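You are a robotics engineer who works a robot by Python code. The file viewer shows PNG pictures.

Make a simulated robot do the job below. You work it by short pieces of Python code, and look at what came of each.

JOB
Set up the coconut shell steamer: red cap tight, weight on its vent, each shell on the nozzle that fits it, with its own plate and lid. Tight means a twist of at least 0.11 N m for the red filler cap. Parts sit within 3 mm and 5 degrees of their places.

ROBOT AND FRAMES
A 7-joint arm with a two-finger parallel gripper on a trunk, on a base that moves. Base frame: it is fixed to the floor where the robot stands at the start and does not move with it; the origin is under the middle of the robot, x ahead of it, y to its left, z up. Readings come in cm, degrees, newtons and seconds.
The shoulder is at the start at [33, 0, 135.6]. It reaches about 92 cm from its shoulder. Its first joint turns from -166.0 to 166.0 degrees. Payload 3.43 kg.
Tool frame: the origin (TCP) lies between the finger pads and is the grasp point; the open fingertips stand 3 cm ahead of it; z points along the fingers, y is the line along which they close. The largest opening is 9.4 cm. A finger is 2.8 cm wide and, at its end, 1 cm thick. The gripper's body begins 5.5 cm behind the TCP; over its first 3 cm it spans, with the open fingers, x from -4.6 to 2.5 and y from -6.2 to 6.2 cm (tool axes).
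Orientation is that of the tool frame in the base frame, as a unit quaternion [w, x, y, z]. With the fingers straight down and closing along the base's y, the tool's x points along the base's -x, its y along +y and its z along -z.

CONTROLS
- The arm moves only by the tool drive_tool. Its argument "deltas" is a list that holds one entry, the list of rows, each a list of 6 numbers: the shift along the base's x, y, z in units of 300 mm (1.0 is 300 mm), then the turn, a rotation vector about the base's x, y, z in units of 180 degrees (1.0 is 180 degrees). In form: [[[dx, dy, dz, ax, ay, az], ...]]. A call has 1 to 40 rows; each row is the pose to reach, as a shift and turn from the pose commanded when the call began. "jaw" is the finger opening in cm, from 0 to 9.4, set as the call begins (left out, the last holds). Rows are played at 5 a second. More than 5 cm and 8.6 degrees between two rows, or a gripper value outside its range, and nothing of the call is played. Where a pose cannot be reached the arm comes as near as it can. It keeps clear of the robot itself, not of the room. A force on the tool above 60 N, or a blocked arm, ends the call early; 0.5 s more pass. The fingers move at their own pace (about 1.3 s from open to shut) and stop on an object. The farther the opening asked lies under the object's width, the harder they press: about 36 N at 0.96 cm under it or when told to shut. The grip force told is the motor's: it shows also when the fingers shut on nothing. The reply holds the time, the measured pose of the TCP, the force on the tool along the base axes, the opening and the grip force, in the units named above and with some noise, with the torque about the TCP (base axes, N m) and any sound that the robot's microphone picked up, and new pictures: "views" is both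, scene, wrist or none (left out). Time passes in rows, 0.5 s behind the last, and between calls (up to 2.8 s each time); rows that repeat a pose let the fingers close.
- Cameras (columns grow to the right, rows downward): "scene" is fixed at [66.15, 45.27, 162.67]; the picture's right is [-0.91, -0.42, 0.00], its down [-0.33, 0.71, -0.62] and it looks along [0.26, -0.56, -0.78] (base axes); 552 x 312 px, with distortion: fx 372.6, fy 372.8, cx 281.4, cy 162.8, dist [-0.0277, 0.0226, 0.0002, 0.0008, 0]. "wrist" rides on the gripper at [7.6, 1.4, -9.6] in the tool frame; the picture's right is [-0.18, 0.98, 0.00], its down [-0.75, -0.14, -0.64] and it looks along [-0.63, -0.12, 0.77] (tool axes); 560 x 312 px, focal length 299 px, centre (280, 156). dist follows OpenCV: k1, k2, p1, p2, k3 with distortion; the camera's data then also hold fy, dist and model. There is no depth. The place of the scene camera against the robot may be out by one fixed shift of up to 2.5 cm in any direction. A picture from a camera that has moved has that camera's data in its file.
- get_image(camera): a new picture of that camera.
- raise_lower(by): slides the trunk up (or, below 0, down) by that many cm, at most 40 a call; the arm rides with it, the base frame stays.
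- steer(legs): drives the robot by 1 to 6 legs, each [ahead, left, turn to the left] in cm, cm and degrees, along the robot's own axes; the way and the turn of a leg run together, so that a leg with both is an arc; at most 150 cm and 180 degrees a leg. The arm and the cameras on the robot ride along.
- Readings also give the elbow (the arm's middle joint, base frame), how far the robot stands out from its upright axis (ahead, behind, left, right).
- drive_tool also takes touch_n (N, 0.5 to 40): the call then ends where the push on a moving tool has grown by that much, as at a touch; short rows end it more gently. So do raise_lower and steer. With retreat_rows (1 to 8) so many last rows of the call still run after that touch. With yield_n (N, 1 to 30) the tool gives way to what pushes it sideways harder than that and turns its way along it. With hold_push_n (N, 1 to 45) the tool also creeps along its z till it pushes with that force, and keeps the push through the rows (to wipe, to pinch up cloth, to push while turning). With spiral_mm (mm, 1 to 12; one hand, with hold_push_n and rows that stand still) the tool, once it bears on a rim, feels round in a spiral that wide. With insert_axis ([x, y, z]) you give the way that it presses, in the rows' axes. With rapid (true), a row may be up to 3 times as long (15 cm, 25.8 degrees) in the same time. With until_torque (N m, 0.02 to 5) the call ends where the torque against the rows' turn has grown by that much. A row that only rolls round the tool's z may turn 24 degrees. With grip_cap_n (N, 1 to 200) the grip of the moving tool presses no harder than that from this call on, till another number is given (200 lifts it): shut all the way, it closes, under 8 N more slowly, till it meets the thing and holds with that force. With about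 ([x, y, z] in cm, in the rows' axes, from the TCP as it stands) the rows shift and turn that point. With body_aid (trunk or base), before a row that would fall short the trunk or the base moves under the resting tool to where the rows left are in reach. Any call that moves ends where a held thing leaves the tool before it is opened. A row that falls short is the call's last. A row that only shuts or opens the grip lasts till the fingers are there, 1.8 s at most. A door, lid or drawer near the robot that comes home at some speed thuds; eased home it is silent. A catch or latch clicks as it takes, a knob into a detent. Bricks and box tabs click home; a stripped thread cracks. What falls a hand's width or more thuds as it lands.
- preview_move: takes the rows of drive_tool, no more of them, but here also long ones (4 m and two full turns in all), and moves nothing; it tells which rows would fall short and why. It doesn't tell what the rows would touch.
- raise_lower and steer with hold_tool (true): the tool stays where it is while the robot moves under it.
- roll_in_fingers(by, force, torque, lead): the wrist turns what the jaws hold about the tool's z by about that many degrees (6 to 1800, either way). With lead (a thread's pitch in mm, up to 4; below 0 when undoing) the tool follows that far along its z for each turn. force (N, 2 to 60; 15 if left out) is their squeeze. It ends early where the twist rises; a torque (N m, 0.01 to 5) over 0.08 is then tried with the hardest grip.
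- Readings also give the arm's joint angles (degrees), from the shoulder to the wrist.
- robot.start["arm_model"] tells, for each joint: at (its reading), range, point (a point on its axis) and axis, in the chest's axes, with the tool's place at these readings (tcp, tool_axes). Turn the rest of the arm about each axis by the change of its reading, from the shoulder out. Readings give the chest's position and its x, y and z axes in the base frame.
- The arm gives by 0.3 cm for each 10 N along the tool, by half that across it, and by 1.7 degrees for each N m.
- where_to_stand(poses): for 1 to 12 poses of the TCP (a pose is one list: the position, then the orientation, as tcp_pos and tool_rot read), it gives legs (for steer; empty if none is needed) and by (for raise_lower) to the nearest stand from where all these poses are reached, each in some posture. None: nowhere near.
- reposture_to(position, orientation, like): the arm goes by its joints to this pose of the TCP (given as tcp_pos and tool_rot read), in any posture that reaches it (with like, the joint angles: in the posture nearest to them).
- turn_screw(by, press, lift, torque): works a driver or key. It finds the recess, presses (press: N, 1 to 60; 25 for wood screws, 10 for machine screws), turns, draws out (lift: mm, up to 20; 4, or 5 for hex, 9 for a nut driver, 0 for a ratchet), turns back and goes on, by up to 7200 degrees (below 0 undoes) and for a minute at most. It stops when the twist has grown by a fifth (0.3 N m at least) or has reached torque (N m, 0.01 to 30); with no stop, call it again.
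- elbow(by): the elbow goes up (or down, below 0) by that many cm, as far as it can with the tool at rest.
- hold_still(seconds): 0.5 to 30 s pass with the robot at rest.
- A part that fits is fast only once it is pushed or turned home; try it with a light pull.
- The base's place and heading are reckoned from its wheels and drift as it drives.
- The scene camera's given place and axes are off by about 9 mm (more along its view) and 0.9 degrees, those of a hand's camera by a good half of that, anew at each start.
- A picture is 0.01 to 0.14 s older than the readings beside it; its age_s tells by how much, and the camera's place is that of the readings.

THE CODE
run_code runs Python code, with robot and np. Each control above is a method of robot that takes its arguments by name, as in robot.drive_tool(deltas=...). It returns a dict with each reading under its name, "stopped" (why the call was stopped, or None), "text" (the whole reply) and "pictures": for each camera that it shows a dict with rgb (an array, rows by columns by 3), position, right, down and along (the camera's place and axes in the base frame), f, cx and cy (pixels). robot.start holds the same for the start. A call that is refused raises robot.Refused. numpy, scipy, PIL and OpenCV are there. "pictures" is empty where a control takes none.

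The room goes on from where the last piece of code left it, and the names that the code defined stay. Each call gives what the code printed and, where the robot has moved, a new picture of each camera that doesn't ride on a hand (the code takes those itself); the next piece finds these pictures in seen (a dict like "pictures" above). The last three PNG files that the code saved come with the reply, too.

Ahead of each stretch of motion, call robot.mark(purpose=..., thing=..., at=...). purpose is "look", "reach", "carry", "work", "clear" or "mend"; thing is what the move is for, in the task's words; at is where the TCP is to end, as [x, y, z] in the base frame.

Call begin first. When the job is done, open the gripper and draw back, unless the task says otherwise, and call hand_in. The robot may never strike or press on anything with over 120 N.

Request:
begin()

```text
The code runs in /workdir/runs/start0.
time_s: 0.0
tcp_pos: [58.24, -32.26, 103.8]
tool_rot: [0.0, 0.0, 1.0, 0.0]
ft_force: [-0.5, 1.1, 0.3]
moment: [0.01, 0.01, 0.0]
finger_gap: 9.38
grasp_force: 0.1
joint angles: [-4.8, 54.9, 78.2, 108.9, -58.6, -110.2, -94.7]
elbow: [64.06, -1.21, 114.73]
trunk travel left (down, up): [-55.1, 5.9]
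robot x, y, heading: [0.23, -0.05, 0.4]
stands out: [72.9, 45.0, 29.0, 38.5]
chest position: [33.12, 0.01, 135.6]
chest axes: [[1.0, 0.0, -0.0002], [0.0, 1.0, 0.0], [0.0002, 0.0, 1.0]]
at 0 s; pictures: scene
```

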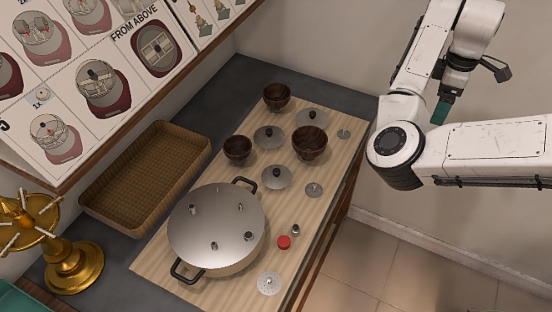

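```python
from PIL import Image
import cv2
print(robot.start.keys())
print(robot.start['arm_model'])
s=robot.get_image(camera='scene'); w=robot.get_image(camera='wrist')
print(s['text']);print(w['text'])
S=s['pictures']['scene'];W=w['pictures']['wrist']
for P in (S,W): print({k:v for k,v in P.items() if k!='rgb'})
def save(P,name,k=3,box=None):
    im=Image.fromarray(P['rgb'])
    if box: im=im.crop(box)
    im.resize((im.width*k,im.height*k),Image.BICUBIC).save(name)
save(S,'s.png');save(W,'w.png');save(S,'s2.png',5,(150,70,380,312))
```

```text
dict_keys(['stopped', 'text', 'time_s', 'tcp_pos', 'tool_rot', 'ft_force', 'moment', 'finger_gap', 'grasp_force', 'joint angles', 'elbow', 'trunk travel left (down, up)', 'robot x, y, heading', 'stands out', 'chest position', 'chest axes', 'pictures', 'arm_model'])
{'at': [-4.75, 54.93, 78.23, 108.93, -58.61, -110.2, -94.75], 'range': [[-164.0, 164.0], [-66.0, 124.0], [-147.0, 147.0], [2.0, 147.0], [-164.0, 164.0], [-115.0, 115.0], [-172.0, 172.0]], 'point': [[-0.03, 0.0, 10.03], [-0.03, 0.0, 0.03], [9.05, 0.76, -6.36], [30.98, -1.1, -20.65], [33.3, -11.89, -18.87], [25.13, -32.29, -11.16], [25.13, -32.28, -18.16]], 'axis': [[0.0002, 0.0, -1.0], [0.0829, -0.9966, 0.0], [0.8158, 0.0678, -0.5744], [-0.5435, -0.2498, -0.8014], [-0.0775, -0.9357, 0.3443], [-0.9966, 0.0826, 0.0001], [0.0, 0.0011, -1.0]], 'slides': [False, False, False, False, False, False, False], 'tcp': [25.13, -32.27, -31.66], 'tool_axes': [[-1.0, -0.0002, 0.0], [-0.0002, 1.0, 0.0011], [0.0, 0.0011, -1.0]]}
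taken
taken
{'position': array([ 66.15,  45.27, 162.67]), 'right': array([-0.908 , -0.4189,  0.    ]), 'down': array([-0.3284,  0.7119, -0.6208]), 'along': array([ 0.26  , -0.5637, -0.7839]), 'f': 372.6, 'cx': 281.4, 'cy': 162.8, 'fy': 372.8, 'dist': array([-0.0277,  0.0226,  0.0002,  0.0008,  0.    ]), 'model': 'radial', 'age_s': 0.109}
{'position': array([ 50.53, -30.81, 113.62]), 'right': array([1.851e-01, 9.827e-01, 8.000e-04]), 'down': array([ 0.7537, -0.1424,  0.6417]), 'along': array([ 0.6307, -0.1182, -0.767 ]), 'f': 298.7, 'cx': 280.0, 'cy': 156.0, 'age_s': 0.137}
at 0 s; pictures: s.png, w.png, s2.png
```

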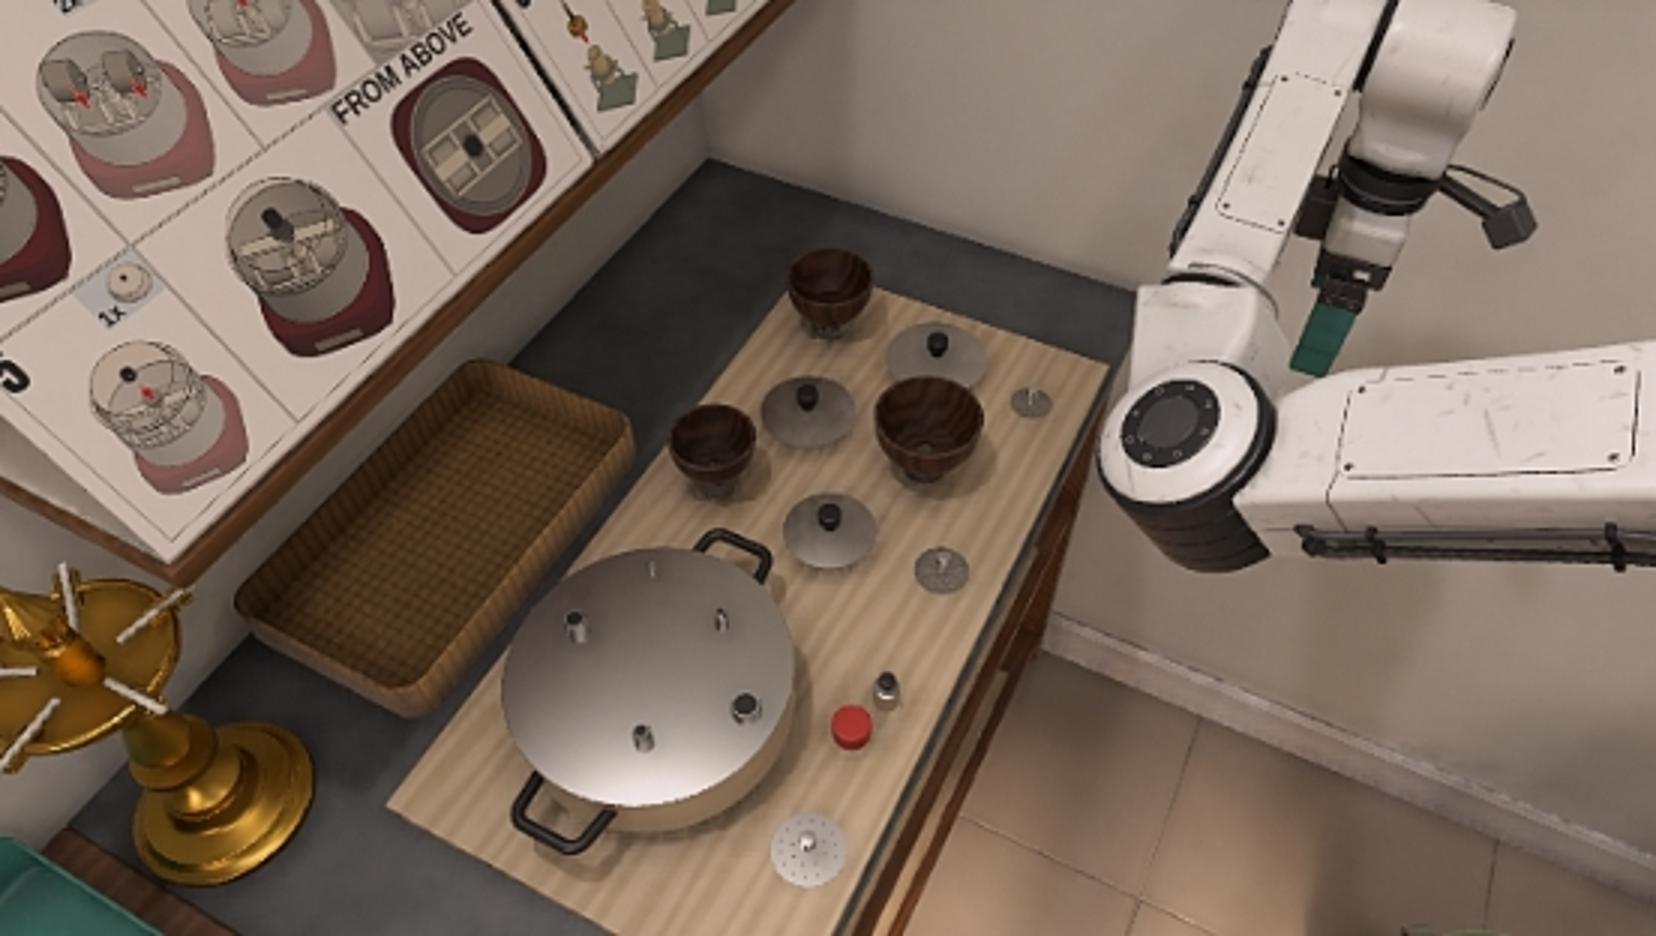

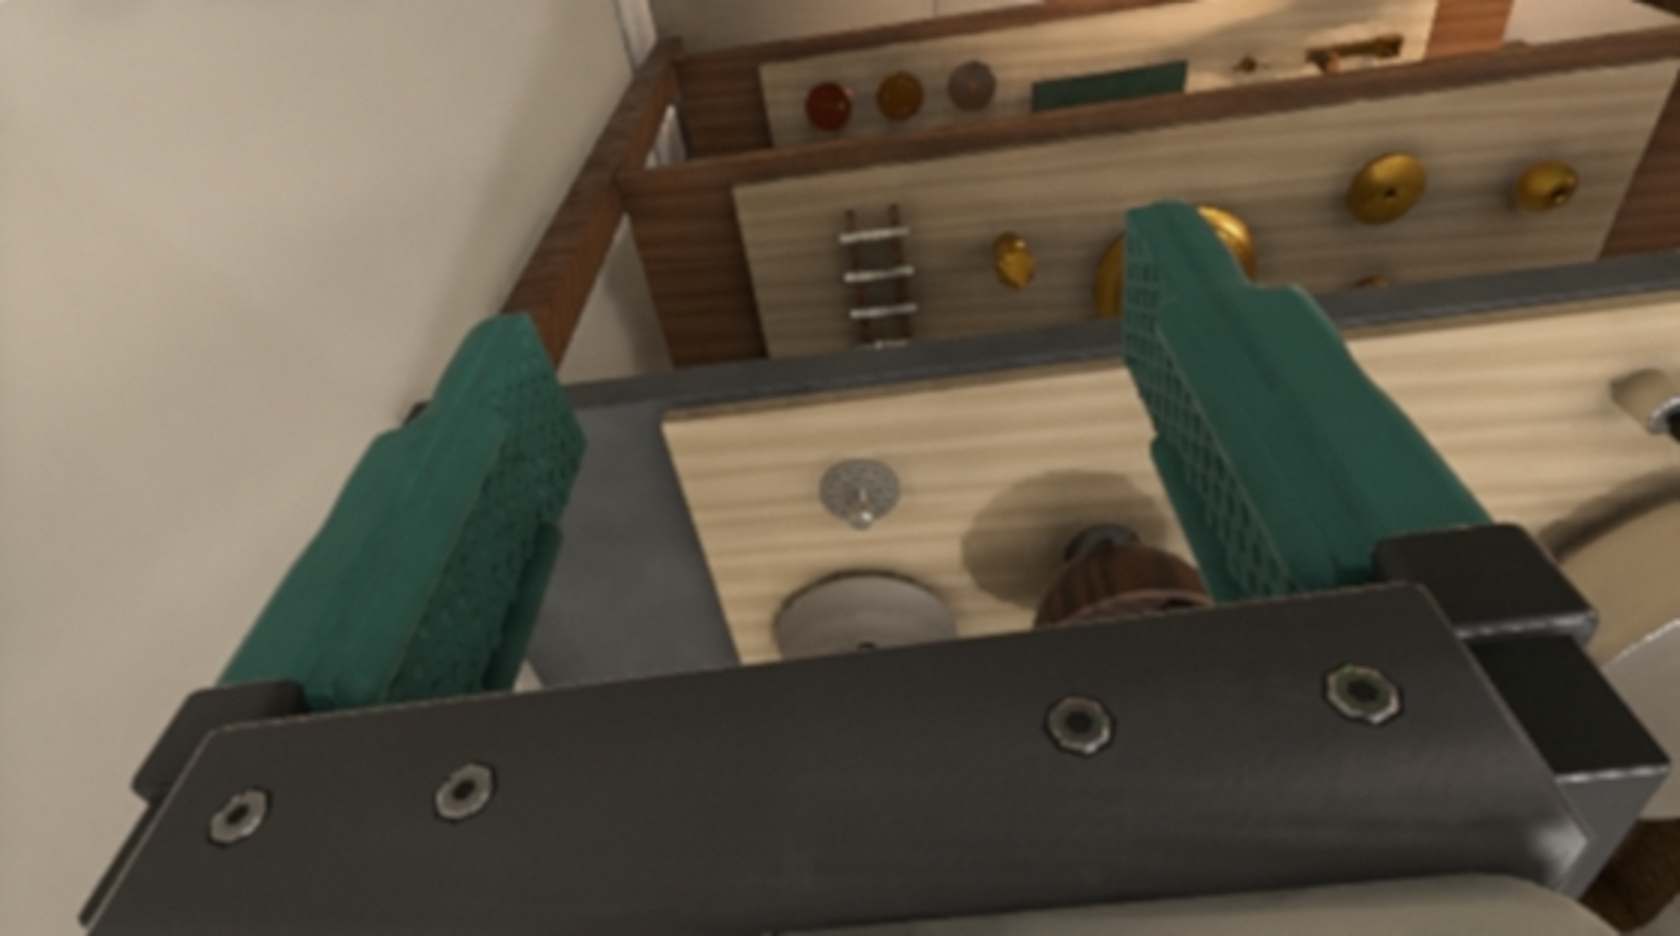

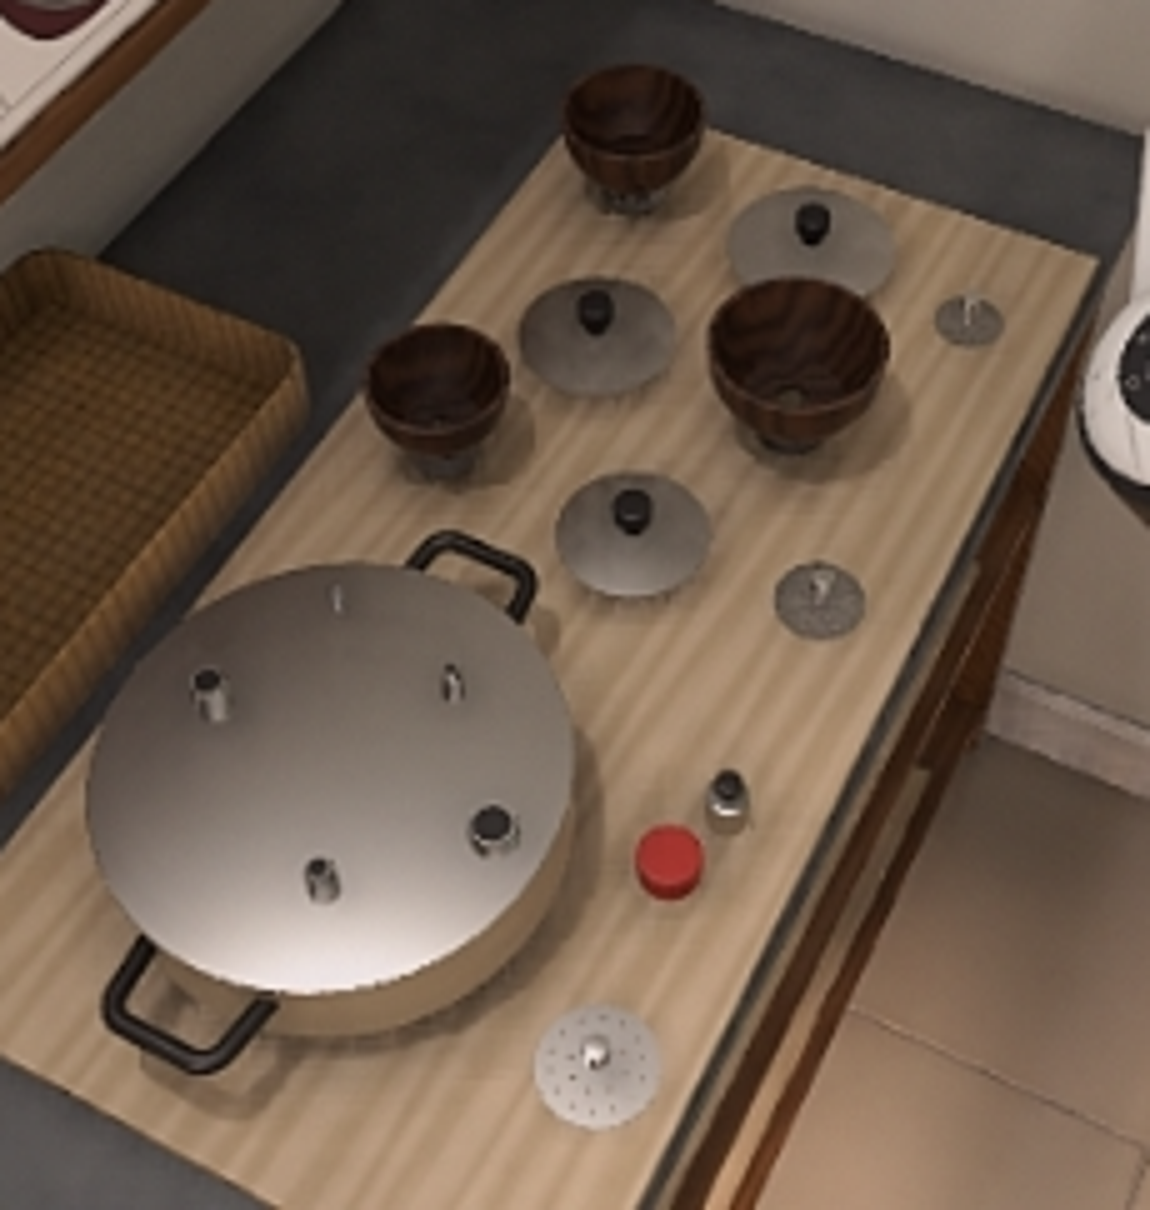

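```python
from scipy.spatial.transform import Rotation as Rot
from scipy.optimize import least_squares
np.set_printoptions(precision=3,suppress=True,linewidth=150)
def grab(cam,n=6):
    rs=[robot.get_image(camera=cam) for i in range(n)]
    Ps=[r['pictures'][cam] for r in rs]
    P=dict(Ps[-1]); P['f32']=np.mean([p['rgb'].astype(np.float32) for p in Ps],0); P['rgb']=np.clip(P['f32']+.5,0,255).astype(np.uint8)
    for k in ('position','right','down','along'): P[k]=np.mean([p[k] for p in Ps],0)
    return P
def ray(P,u,v):
    x=(u-P['cx'])/P['f']; y=(v-P['cy'])/P.get('fy',P['f'])
    if 'dist' in P:
        K=np.array([[P['f'],0,P['cx']],[0,P['fy'],P['cy']],[0,0,1]])
        x,y=cv2.undistortPoints(np.array([[[u,v]]],float),K,np.array(P['dist']))[0,0]
    d=x*P['right']+y*P['down']+P['along']
    return np.array(P['position'],float),d/np.linalg.norm(d)
def onz(P,u,v,z):
    o,d=ray(P,u,v); return o+d*(z-o[2])/d[2]
def proj(P,X):
    X=np.atleast_2d(X)-P['position']
    x=X@P['right']/(X@P['along']); y=X@P['down']/(X@P['along'])
    if 'dist' in P:
        k1,k2,p1,p2,k3=P['dist']; r2=x*x+y*y; q=1+k1*r2+k2*r2*r2+k3*r2**3
        x,y=x*q+2*p1*x*y+p2*(r2+2*x*x), y*q+p1*(r2+2*y*y)+2*p2*x*y
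    return np.stack([P['cx']+P['f']*x,P['cy']+P.get('fy',P['f'])*y],-1)
def tri(obs):
    A=np.zeros((3,3));b=np.zeros(3)
    for P,u,v in obs:
        o,d=ray(P,u,v);M=np.eye(3)-np.outer(d,d);A+=M;b+=M@o
    X=np.linalg.solve(A,b)
    return X,[ (proj(P,X)[0]-[u,v]).round(1) for P,u,v in obs]
S0=grab('scene',12);W0=grab('wrist',8)
print(robot.get_image(camera='scene').keys())
print(tri([(S0,1031/3,403/3),(W0,860/3,490/3)]))
print(tri([(S0,1108/3,366/3),(W0,662/3,422/3)]))
save(S0,'s1.png',10,(215,75,355,200));save(S0,'s2.png',10,(160,175,330,305))
```

```text
dict_keys(['stopped', 'text', 'taken', 'pictures'])
(array([ 82.008, -35.422,  76.837]), [array([-0.5, -1.4]), array([ 1.1, -2.6])])
(array([ 76.278, -44.925,  75.942]), [array([-0.3, -1.2]), array([ 1. , -2.3])])
at 0 s; pictures: s1.png, s2.png
```

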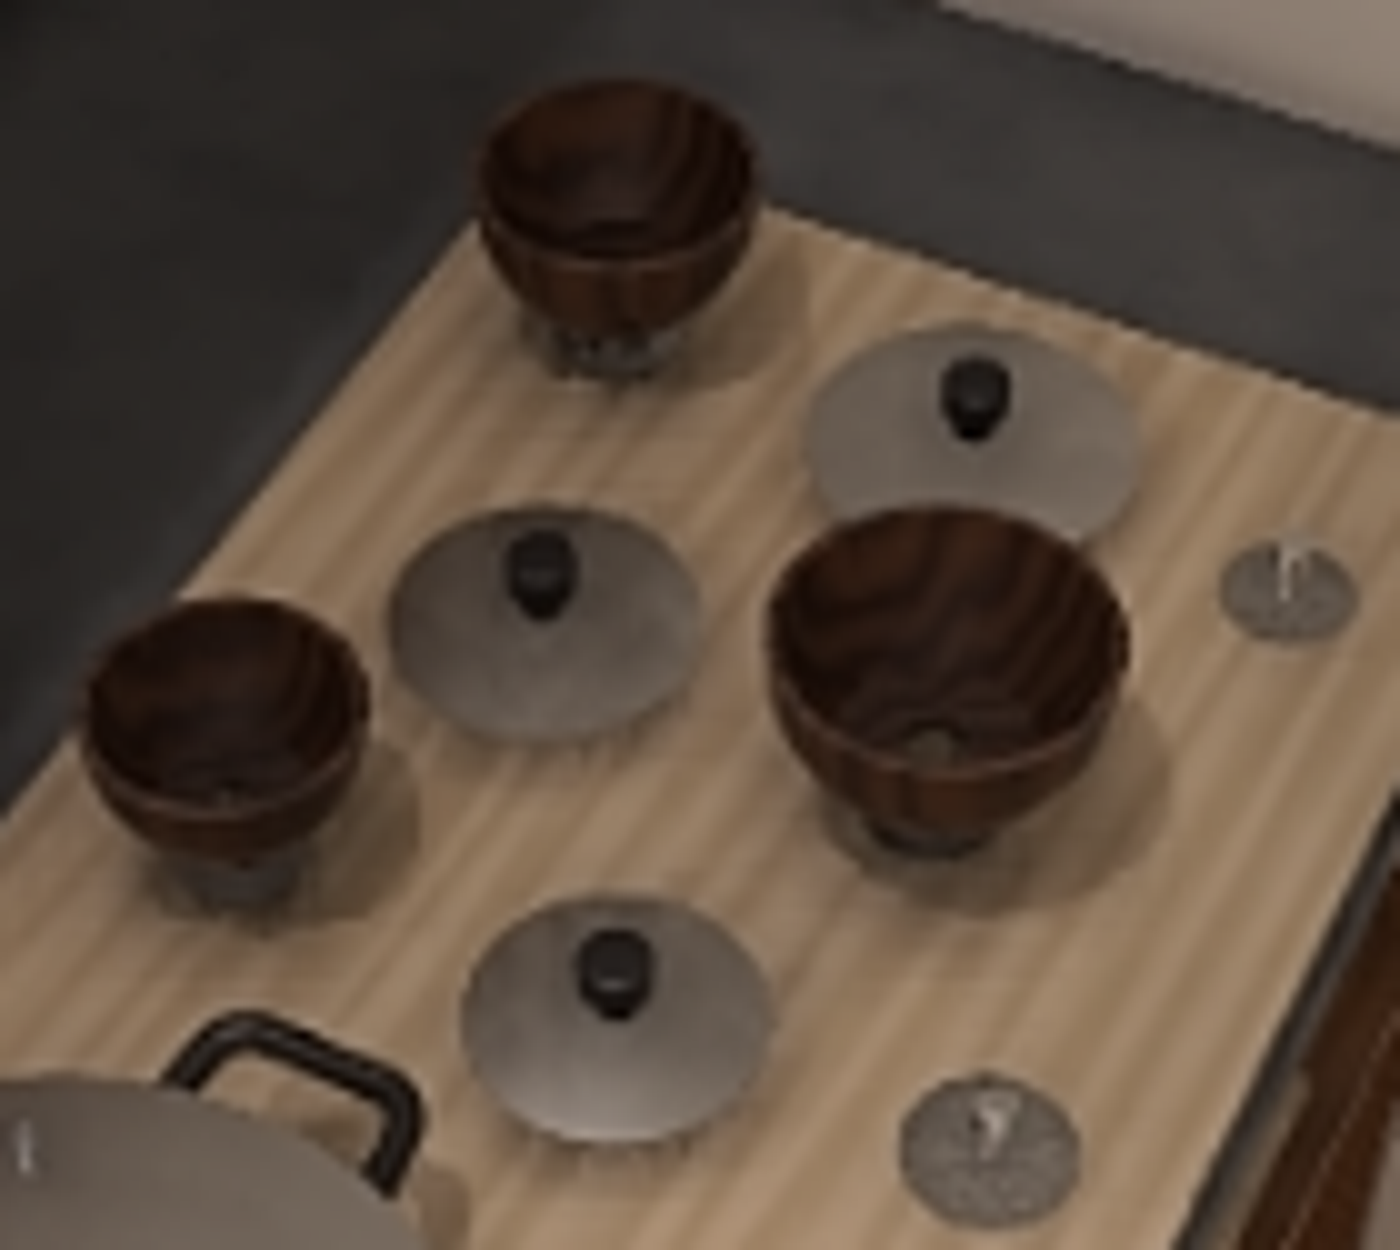

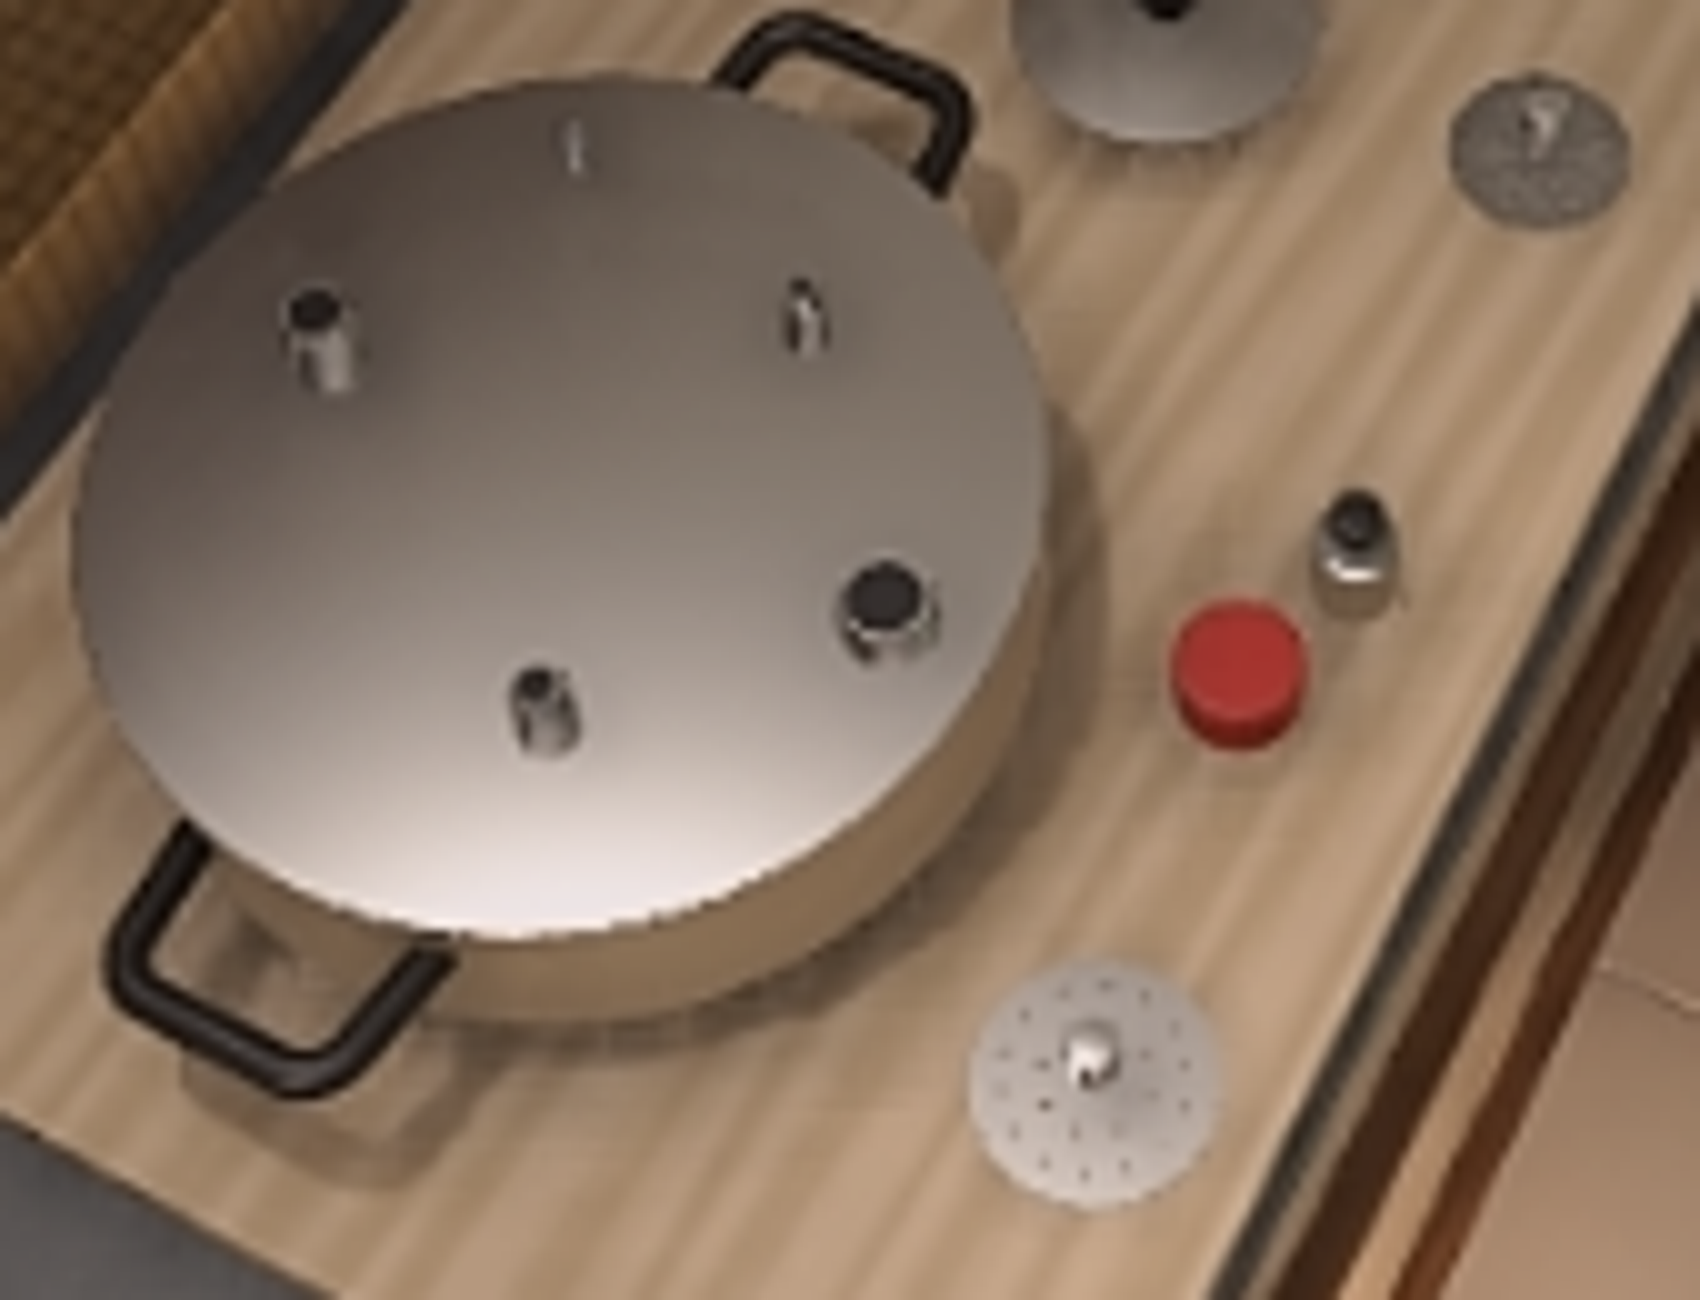

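```python
zb=76.3
def A(x,y): return (215+x/10,75+y/10)
def B(x,y): return (160+x/10,175+y/10)
def circ(P,l,r,z):
    a=onz(P,*l,z);b=onz(P,*r,z);return (a+b)/2,round(np.linalg.norm(a-b),2)
print('shell far',circ(S0,A(475,178),A(760,172),zb+8))
print('shell big',circ(S0,A(766,640),A(1132,645),zb+8.5))
print('shell left',circ(S0,A(78,715),A(372,705),zb+7.5))
print('lidL',circ(S0,A(803,440),A(1145,445),zb+.8))
print('lidM',circ(S0,A(388,625),A(705,625),zb+.8))
print('lidS',circ(S0,A(462,1020),A(775,1020),zb+.8))
print('plS',circ(S0,A(1218,590),A(1360,595),zb+.2))
print('plM',circ(S0,A(898,1150),A(1082,1155),zb+.2))
print('plL',circ(S0,B(968,1085),B(1225,1085),zb+.2))
print('cap',circ(S0,B(1172,660),B(1308,660),zb+1.8))
print('weight',circ(S0,B(1312,585),B(1398,585),zb))
for z in (8,9,10,11):
  print('pot',circ(S0,B(72,540),B(1048,470),zb+z))
for n,p in dict(vent=B(575,175),nL=B(330,372),nS=B(808,345),nM=B(548,730),fill=B(890,630)).items(): print(n,onz(S0,*p,zb+10))
for n,p in dict(f=A(612,345),b=A(930,820),l=A(240,870)).items(): print(n,onz(S0,*p,zb))
for p in [(388/3,805/3),(1108/3,366/3),(710/3,158/3)]: print(onz(S0,*p,zb))
for z in (110,120,130): print(onz(S0,175/3,585/3,z),onz(S0,790/3,5/3,z))
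```

```text
shell far (array([105.335, -36.175,  84.3  ]), np.float64(9.0))
shell big (array([ 88.247, -21.73 ,  84.8  ]), np.float64(10.27))
shell left (array([105.992, -11.743,  83.8  ]), np.float64(8.23))
lidL (array([ 92.956, -36.743,  77.1  ]), np.float64(11.04))
lidM (array([102.021, -23.809,  77.1  ]), np.float64(9.82))
lidS (array([ 93.55 , -11.045,  77.1  ]), np.float64(8.9))
plS (array([ 81.69 , -35.311,  76.5  ]), np.float64(4.45))
plM (array([ 82.392, -11.641,  76.5  ]), np.float64(5.12))
plL (array([82.082, 17.346, 76.5  ]), np.float64(6.05))
cap (array([83.238,  6.686, 78.1  ]), np.float64(3.38))
weight (array([81.792,  2.701, 76.3  ]), np.float64(2.21))
pot (array([98.24 , 12.604, 84.3  ]), np.float64(23.08))
pot (array([97.831, 13.021, 85.3  ]), np.float64(22.78))
pot (array([97.421, 13.438, 86.3  ]), np.float64(22.49))
pot (array([97.012, 13.855, 87.3  ]), np.float64(22.19))
vent [101.864   5.41   86.3  ]
nL [104.263  12.695  86.3  ]
nS [94.321  7.272 86.3  ]
nM [94.808 18.425 86.3  ]
fill [89.059 13.067 86.3  ]
f [105.873 -36.702  76.3  ]
b [ 88.493 -22.185  76.3  ]
l [106.335 -11.849  76.3  ]
[114.654  28.287  76.3  ]
[ 75.977 -44.1    76.3  ]
[133.338 -58.982  76.3  ]
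[115.164  29.631 110.   ] [111.93 -42.03 110.  ]
[105.858  32.6   120.   ] [103.238 -25.455 120.   ]
[ 96.552  35.569 130.   ] [ 94.546  -8.88  130.   ]
at 0 s; pictures: none, as the robot has not moved
```

```python
R0=Rot.from_quat([0,1,0,0])
def Ry(yaw): return Rot.from_euler('z',yaw,degrees=True)*R0
def q_of(R): x,y,z,w=R.as_quat(); return [w,x,y,z]
def R_of(q): return Rot.from_quat([q[1],q[2],q[3],q[0]])
pts=[(83,6.7,79.6),(82,17.3,80),(82,-35,80),(105.5,-36.3,85),(105.5,-36.3,100),(106,-12,85),(104.3,12.7,104),(95,22,104),(89,13,90),(93,-37,80),(102,5.4,92)]
r=robot.where_to_stand(poses=[list(p)+q_of(R0) for p in pts]);print(r)
for z in (100,105,110,115,120): print(z,onz(S0,175/3,585/3,z),onz(S0,0,490/3,z))
G=dict(S0);G['rgb']=(255*(S0['f32']/255)**0.6).astype(np.uint8)
save(G,'s1.png',8,(0,100,170,260));save(G,'s2.png',8,(150,0,320,120))
```

```text
{'stopped': None, 'text': 'legs: [[22.5, -15.0, 0.0]]\nby: -10.0', 'legs': [[22.5, -15.0, 0.0]], 'by': -10.0, 'pictures': {}}
100 [124.469  26.662 100.   ] [142.215  25.856 100.   ]
105 [119.816  28.146 105.   ] [136.146  27.405 105.   ]
110 [115.164  29.631 110.   ] [130.078  28.954 110.   ]
115 [110.511  31.115 115.   ] [124.009  30.503 115.   ]
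120 [105.858  32.6   120.   ] [117.94   32.051 120.   ]
at 0 s; pictures: scene, s1.png, s2.png
```

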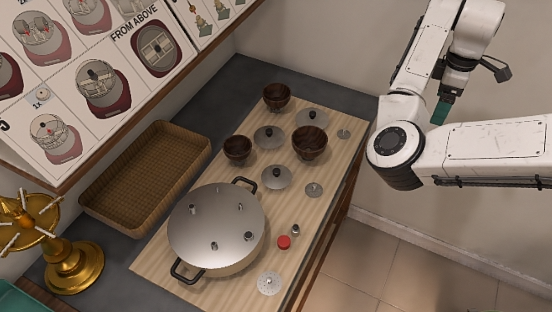

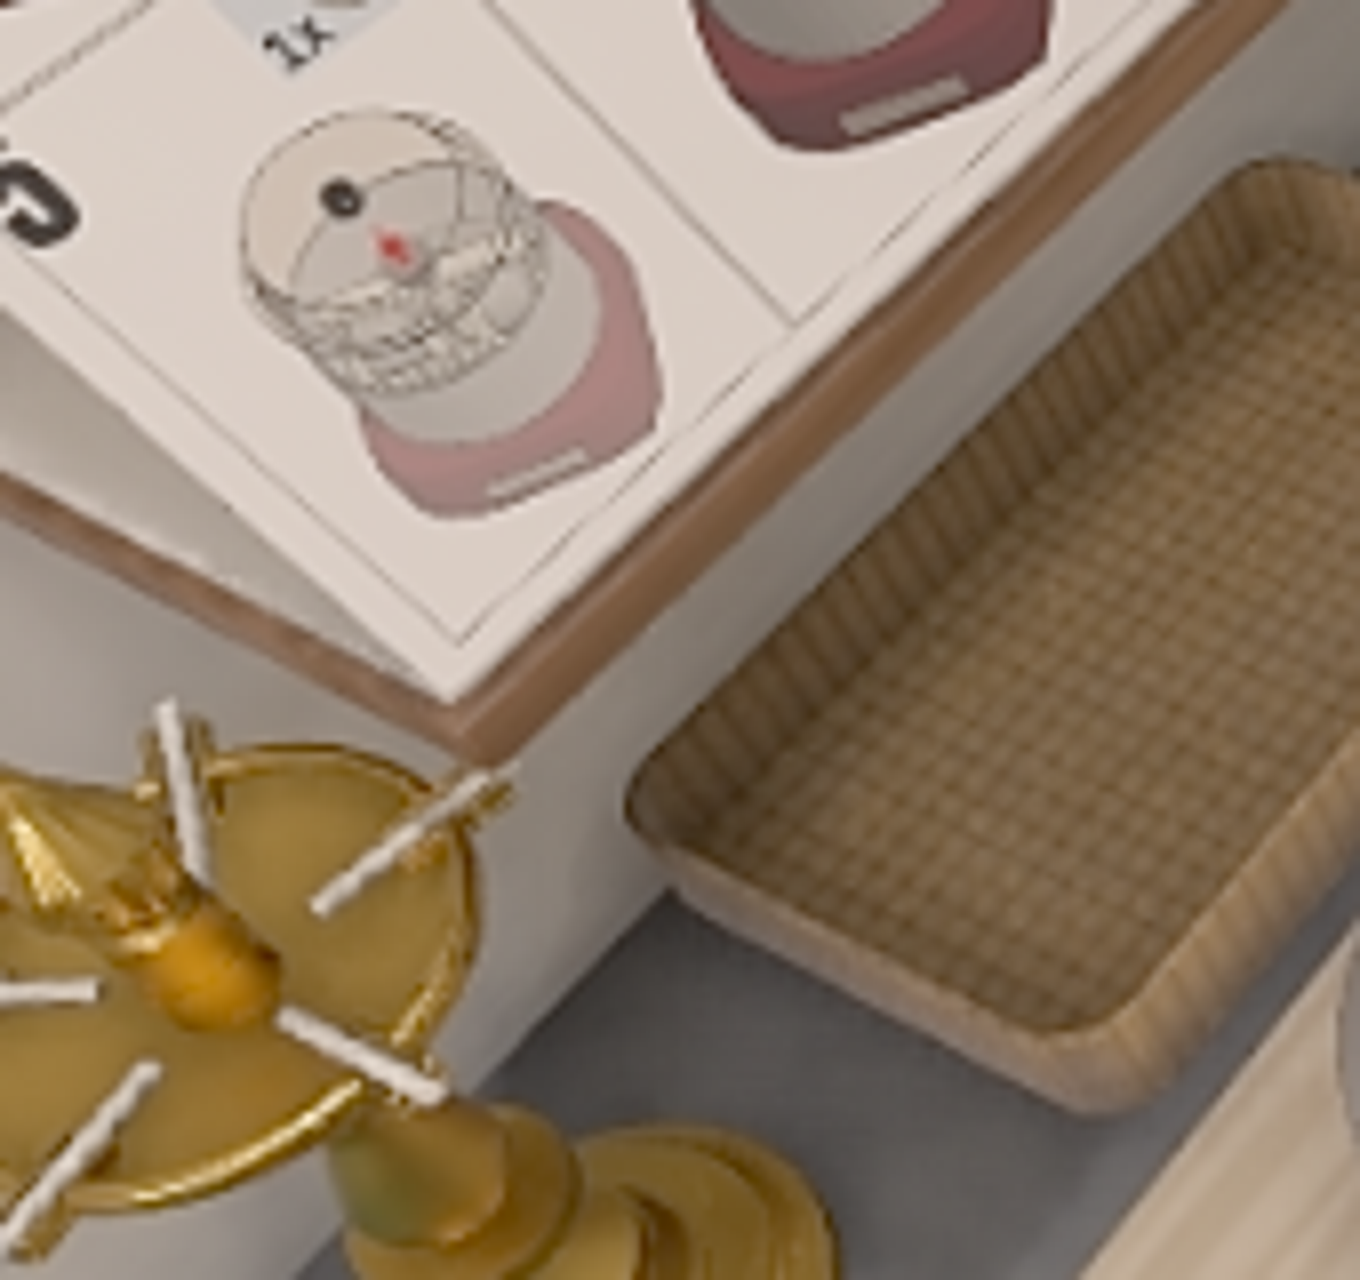

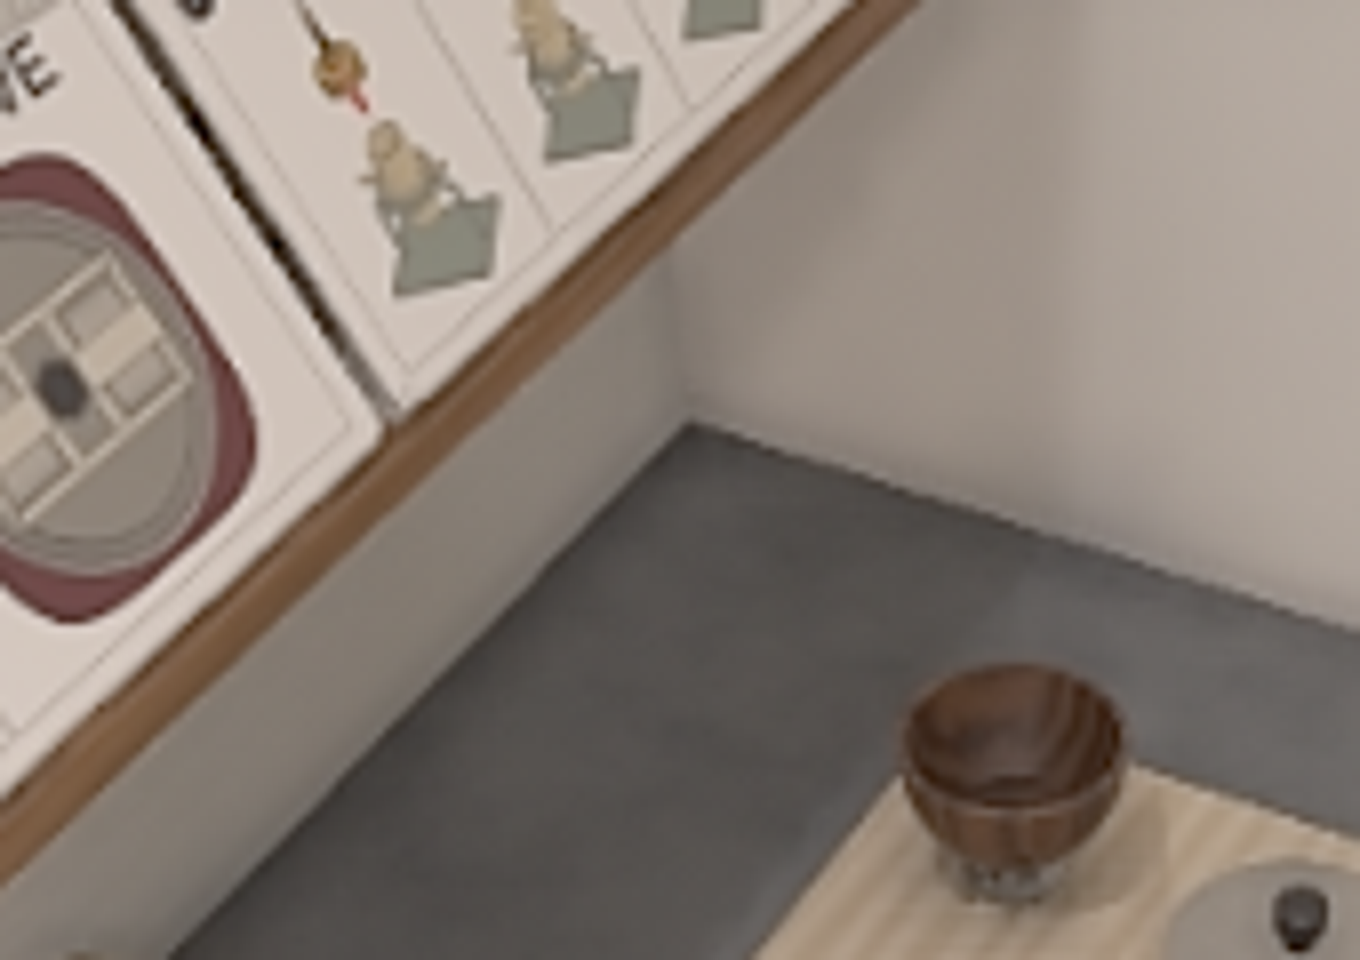

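```python
AM=robot.start['arm_model']
q0=np.array(AM['at']);PT=np.array(AM['point']);AX=np.array(AM['axis']);AX/=np.linalg.norm(AX,axis=1)[:,None];RG=np.array(AM['range'])
def fk(q,chest):
    R=np.eye(3);t=np.zeros(3);pts=[];axs=[]
    for i in range(7):
        pts.append(R@PT[i]+t+chest);axs.append(R@AX[i])
        Ri=Rot.from_rotvec(AX[i]*np.radians(q[i]-q0[i])).as_matrix()
        t=R@(PT[i]-Ri@PT[i])+t;R=R@Ri
    return R@np.array(AM['tcp'])+t+chest,R@np.array(AM['tool_axes']).T,np.array(pts),np.array(axs)
def ik(q,p,R,chest,n=25):
    q=np.array(q,float);p0,Rm,_,_=fk(q,chest);rv=(R*Rot.from_matrix(Rm).inv()).as_rotvec();Rs=Rot.from_matrix(Rm)
    for s in list(np.linspace(0,1,n))+[1]*4:
        pt=p0+(np.array(p)-p0)*s;Rt=Rot.from_rotvec(rv*s)*Rs
        for it in range(2):
            pc,Rc,pts,axs=fk(q,chest)
            J=np.vstack([np.cross(axs,pc-pts).T/30,axs.T])
            e=np.r_[(pt-pc)/30,(Rt*Rot.from_matrix(Rc).inv()).as_rotvec()]
            q=np.clip(q+np.degrees(J.T@np.linalg.solve(J@J.T+1e-3*np.eye(6),e)),RG[:,0],RG[:,1])
    pc,Rc,pts,axs=fk(q,chest)
    return q,np.linalg.norm(pc-p),pts,axs
def Rt(yaw=0,pitch=0,roll=0): # pitch>0: fingers point forward (away from the camera side)
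    return Rot.from_euler('z',yaw,degrees=True)*Rot.from_euler('x',roll,degrees=True)*Rot.from_euler('y',-pitch,degrees=True)*R0
for base in [(22.5,-15,-10),(24,-15,-6),(24,-18,-12),(20,-15,-15)]:
    ch=np.array([33.12,0,135.6])+base;q=q0.copy();print(base)
    for p,pi in [((78,5,100),0),((83,6.7,79.6),0),((89,13,90),0),((102,5.4,92),0),((105.5,-36.3,85),0),((105.5,-36.3,85),20),((106,-12,85),20),((104.3,12.7,104),20),((104.3,12.7,104),0),((82,-35,80),0),((102,-24,82),0),((82,17,80),0)]:
        q,e,pts,axs=ik(q,p,Rt(0,pi),ch);print(p,pi,q.round(0),round(e,1),'elb',pts[3].round(0),'fore',axs[4].round(2))
```

```text
(22.5, -15, -10)
(78, 5, 100) 0 [-106.   73.   89.  130.  -77. -102.  -23.] 0.0 elb [ 49.  20. 115.] fore [ 0.9  -0.38  0.21]
(83, 6.7, 79.6) 0 [-104.   59.  108.  108.  -55.  -84.  -11.] 0.0 elb [ 52.  16. 105.] fore [ 0.98 -0.19 -0.1 ]
(89, 13, 90) 0 [-95.  67.  93. 100. -67. -91.  -6.] 0.0 elb [ 57.  19. 111.] fore [ 0.99 -0.1   0.02]
(102, 5.4, 92) 0 [-70.  69.  86.  86. -68. -93. -14.] 0.0 elb [ 71.  16. 112.] fore [ 0.97 -0.25  0.04]
(105.5, -36.3, 85) 0 [-18.  61.  81.  72. -60. -89. -52.] 0.0 elb [ 88.  -8. 108.] fore [ 0.62 -0.79 -0.02]
(105.5, -36.3, 85) 20 [-24.  60.  88.  89. -42. -83. -65.] 0.0 elb [ 87.  -5. 107.] fore [ 0.44 -0.9   0.02]
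(106, -12, 85) 20 [-59.  64.  97.  97. -50. -72. -43.] 0.0 elb [ 76.  11. 109.] fore [ 0.76 -0.65 -0.05]
(104.3, 12.7, 104) 20 [-80.  81.  83.  91. -78. -77.  -9.] 0.0 elb [ 65.  21. 120.] fore [ 0.98 -0.16  0.12]
(104.3, 12.7, 104) 0 [-70.  86.  87.  76. -86. -92.  -5.] 0.0 elb [ 72.  19. 123.] fore [ 0.99 -0.09  0.04]
(82, -35, 80) 0 [-34.  52. 106. 112. -50. -91. -83.] 0.0 elb [ 81.  -2. 102.] fore [ 0.13 -0.99  0.02]
(102, -24, 82) 0 [-39.  63.  96.  86. -63. -83. -50.] 0.0 elb [ 83.   3. 108.] fore [ 0.64 -0.76 -0.13]
(82, 17, 80) 0 [-101.   75.  116.   95.  -72.  -67.   -1.] 0.0 elb [ 52.  20. 115.] fore [ 0.92 -0.02 -0.4 ]
(24, -15, -6)
(78, 5, 100) 0 [-109.   77.   99.  131.  -74.  -92.  -22.] 0.0 elb [ 49.  20. 120.] fore [ 0.92 -0.38  0.03]
(83, 6.7, 79.6) 0 [-103.   61.  116.  104.  -55.  -76.  -12.] 0.0 elb [ 53.  17. 110.] fore [ 0.95 -0.21 -0.25]
(89, 13, 90) 0 [-96.  70. 101.  99. -68. -83.  -7.] 0.0 elb [ 57.  20. 116.] fore [ 0.99 -0.11 -0.12]
(102, 5.4, 92) 0 [-72.  69.  93.  86. -69. -86. -15.] 0.0 elb [ 71.  17. 116.] fore [ 0.96 -0.26 -0.08]
(105.5, -36.3, 85) 0 [-19.  59.  86.  71. -60. -84. -53.] 0.0 elb [ 89.  -8. 111.] fore [ 0.59 -0.8  -0.11]
(105.5, -36.3, 85) 20 [-24.  59.  93.  88. -41. -78. -68.] 0.0 elb [ 88.  -5. 110.] fore [ 0.41 -0.91 -0.07]
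(106, -12, 85) 20 [-59.  65. 104.  96. -49. -66. -47.] 0.0 elb [ 77.  12. 113.] fore [ 0.73 -0.67 -0.18]
(104.3, 12.7, 104) 20 [-83.  84.  93.  93. -80. -68. -11.] 0.0 elb [ 65.  21. 126.] fore [ 0.98 -0.17 -0.04]
(104.3, 12.7, 104) 0 [-72.  88.  96.  78. -89. -84.  -7.] 0.0 elb [ 72.  19. 128.] fore [ 0.99 -0.11 -0.1 ]
(82, -35, 80) 0 [-33.  52. 112. 109. -47. -85. -85.] 0.0 elb [ 83.  -2. 106.] fore [ 0.09 -0.99 -0.09]
(102, -24, 82) 0 [-39.  63. 103.  84. -64. -76. -52.] 0.0 elb [ 85.   3. 112.] fore [ 0.6  -0.76 -0.24]
(82, 17, 80) 0 [-98.  78. 125.  91. -74. -56.  -2.] 0.0 elb [ 55.  21. 120.] fore [ 0.83 -0.03 -0.55]
(24, -18, -12)
(78, 5, 100) 0 [-111.   74.   86.  129.  -80. -104.  -16.] 0.0 elb [ 48.  17. 113.] fore [ 0.93 -0.27  0.23]
(83, 6.7, 79.6) 0 [-108.   60.  105.  108.  -57.  -87.   -5.] 0.0 elb [ 51.  13. 104.] fore [ 0.99 -0.09 -0.06]
(89, 13, 90) 0 [-98.  68.  90. 100. -69. -93.  -1.] 0.0 elb [ 56.  17. 110.] fore [ 1.   -0.02  0.06]
(102, 5.4, 92) 0 [-74.  70.  84.  87. -69. -95. -11.] 0.0 elb [ 70.  15. 111.] fore [ 0.98 -0.19  0.08]
(105.5, -36.3, 85) 0 [-24.  61.  81.  80. -60. -93. -53.] 0.0 elb [ 88.  -8. 106.] fore [ 0.6  -0.8   0.05]
(105.5, -36.3, 85) 20 [-30.  60.  88.  96. -42. -86. -64.] 0.0 elb [ 87.  -5. 105.] fore [ 0.43 -0.9   0.09]
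(106, -12, 85) 20 [-64.  65.  96. 101. -52. -74. -40.] 0.0 elb [ 75.  11. 107.] fore [ 0.79 -0.61 -0.  ]
(104.3, 12.7, 104) 20 [-83.  81.  81.  89. -80. -79.  -5.] 0.0 elb [ 65.  18. 119.] fore [ 0.98 -0.08  0.16]
(104.3, 12.7, 104) 0 [-73.  87.  85.  75. -86. -94.  -2.] 0.0 elb [ 72.  16. 122.] fore [ 1.   -0.03  0.08]
(82, -35, 80) 0 [-41.  52. 108. 119. -49. -95. -82.] 0.0 elb [ 81.  -2. 100.] fore [ 0.14 -0.99  0.09]
(102, -24, 82) 0 [-45.  63.  96.  92. -63. -86. -49.] 0.0 elb [ 83.   3. 107.] fore [ 0.65 -0.76 -0.08]
(82, 17, 80) 0 [-105.   76.  112.   94.  -73.  -69.    5.] 0.0 elb [ 51.  17. 113.] fore [ 0.93  0.08 -0.35]
(20, -15, -15)
(78, 5, 100) 0 [ -99.   71.   78.  128.  -81. -111.  -25.] 0.0 elb [ 51.  20. 109.] fore [ 0.85 -0.39  0.36]
(83, 6.7, 79.6) 0 [-100.   57.   99.  109.  -57.  -93.  -11.] 0.0 elb [ 51.  16. 100.] fore [ 0.98 -0.19  0.06]
(89, 13, 90) 0 [-90.  67.  84.  99. -68. -99.  -6.] 0.0 elb [ 57.  19. 107.] fore [ 0.98 -0.1   0.16]
(102, 5.4, 92) 0 [-66.  70.  78.  83. -69. -99. -13.] 0.0 elb [ 71.  16. 109.] fore [ 0.96 -0.22  0.15]
(105.5, -36.3, 85) 0 [-16.  64.  76.  70. -61. -93. -50.] 0.0 elb [ 87.  -9. 105.] fore [ 0.65 -0.76  0.06]
(105.5, -36.3, 85) 20 [-22.  63.  82.  88. -45. -86. -62.] 0.0 elb [ 85.  -6. 105.] fore [ 0.47 -0.88  0.1 ]
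(106, -12, 85) 20 [-56.  65.  88.  96. -52. -78. -39.] 0.0 elb [ 75.  11. 105.] fore [ 0.78 -0.62  0.07]
(104.3, 12.7, 104) 20 [-75.  81.  74.  86. -76. -85.  -7.] 0.0 elb [ 66.  20. 116.] fore [ 0.96 -0.13  0.26]
(104.3, 12.7, 104) 0 [ -65.   86.   78.   69.  -82. -100.   -3.] 0.0 elb [ 72.  17. 119.] fore [ 0.98 -0.05  0.18]
(82, -35, 80) 0 [-33.  54.  98. 113. -54. -97. -81.] 0.0 elb [80. -2. 99.] fore [ 0.16 -0.98  0.13]
(102, -24, 82) 0 [-37.  64.  89.  85. -64. -89. -47.] 0.0 elb [ 82.   2. 105.] fore [ 0.68 -0.74 -0.02]
(82, 17, 80) 0 [-101.   72.  105.   97.  -70.  -78.   -0.] 0.0 elb [ 50.  20. 109.] fore [ 0.98 -0.01 -0.21]
at 0 s; pictures: none, as the robot has not moved
```

```python
LOG=[];IM={}
def rep(r):
    global last
    last=r;LOG.append({k:v for k,v in r.items() if k!='pictures'})
    skip=('tcp_pos','tool_rot','ft_force','moment','finger_gap','grasp_force','joint angles','elbow','trunk','robot x','stands','chest','time_s')
    print('t',r['time_s'],'tcp',r['tcp_pos'],'ypr',ypr(R_of(r['tool_rot'])).round(1),'F',r['ft_force'],'M',r['moment'],'gap',r['finger_gap'],r['grasp_force'],'stop',r['stopped'])
    print('  q',r['joint angles'],'elb',r['elbow'],'chest',r['chest position'])
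    for l in r['text'].split('\n'):
        if not l.startswith(skip): print('  >>',l)
    return r
def ypr(R):
    a=(R*R0.inv()).as_euler('ZXY',degrees=True);return np.array([a[0],-a[2],a[1]])
def snap(name,n=8,show=True):
    P=grab('wrist',n);P['tcp']=np.array(last['tcp_pos']);P['R']=R_of(last['tool_rot']);P['gap']=last['finger_gap'];IM[name]=P
    if show: save(P,name+'.png')
    return P
last=robot.start;W0['tcp']=np.array(last['tcp_pos']);W0['R']=R_of(last['tool_rot']);IM['w0']=W0
robot.mark(purpose='reach',thing='red cap',at=[80.7,-45.2,103.8])
rep(robot.steer(legs=[[22.5,-13,0]]));print(last['robot x, y, heading'],last['pictures']['scene']['position'])
P=snap('w1')
```

```text
t 2.5 tcp [80.69, -45.12, 103.84] ypr [-0.  -0.1  0. ] F [0.3, -1.1, -0.3] M [0.04, 0.03, -0.01] gap 9.38 0.2 stop None
  q [-4.7, 54.9, 78.2, 108.9, -58.6, -110.2, -94.7] elb [86.44, -13.96, 115.07] chest [55.38, -12.89, 135.58]
[22.36, -13.07, 0.2] [ 66.15  45.27 162.67]
at 2 s; pictures: scene, w1.png
```

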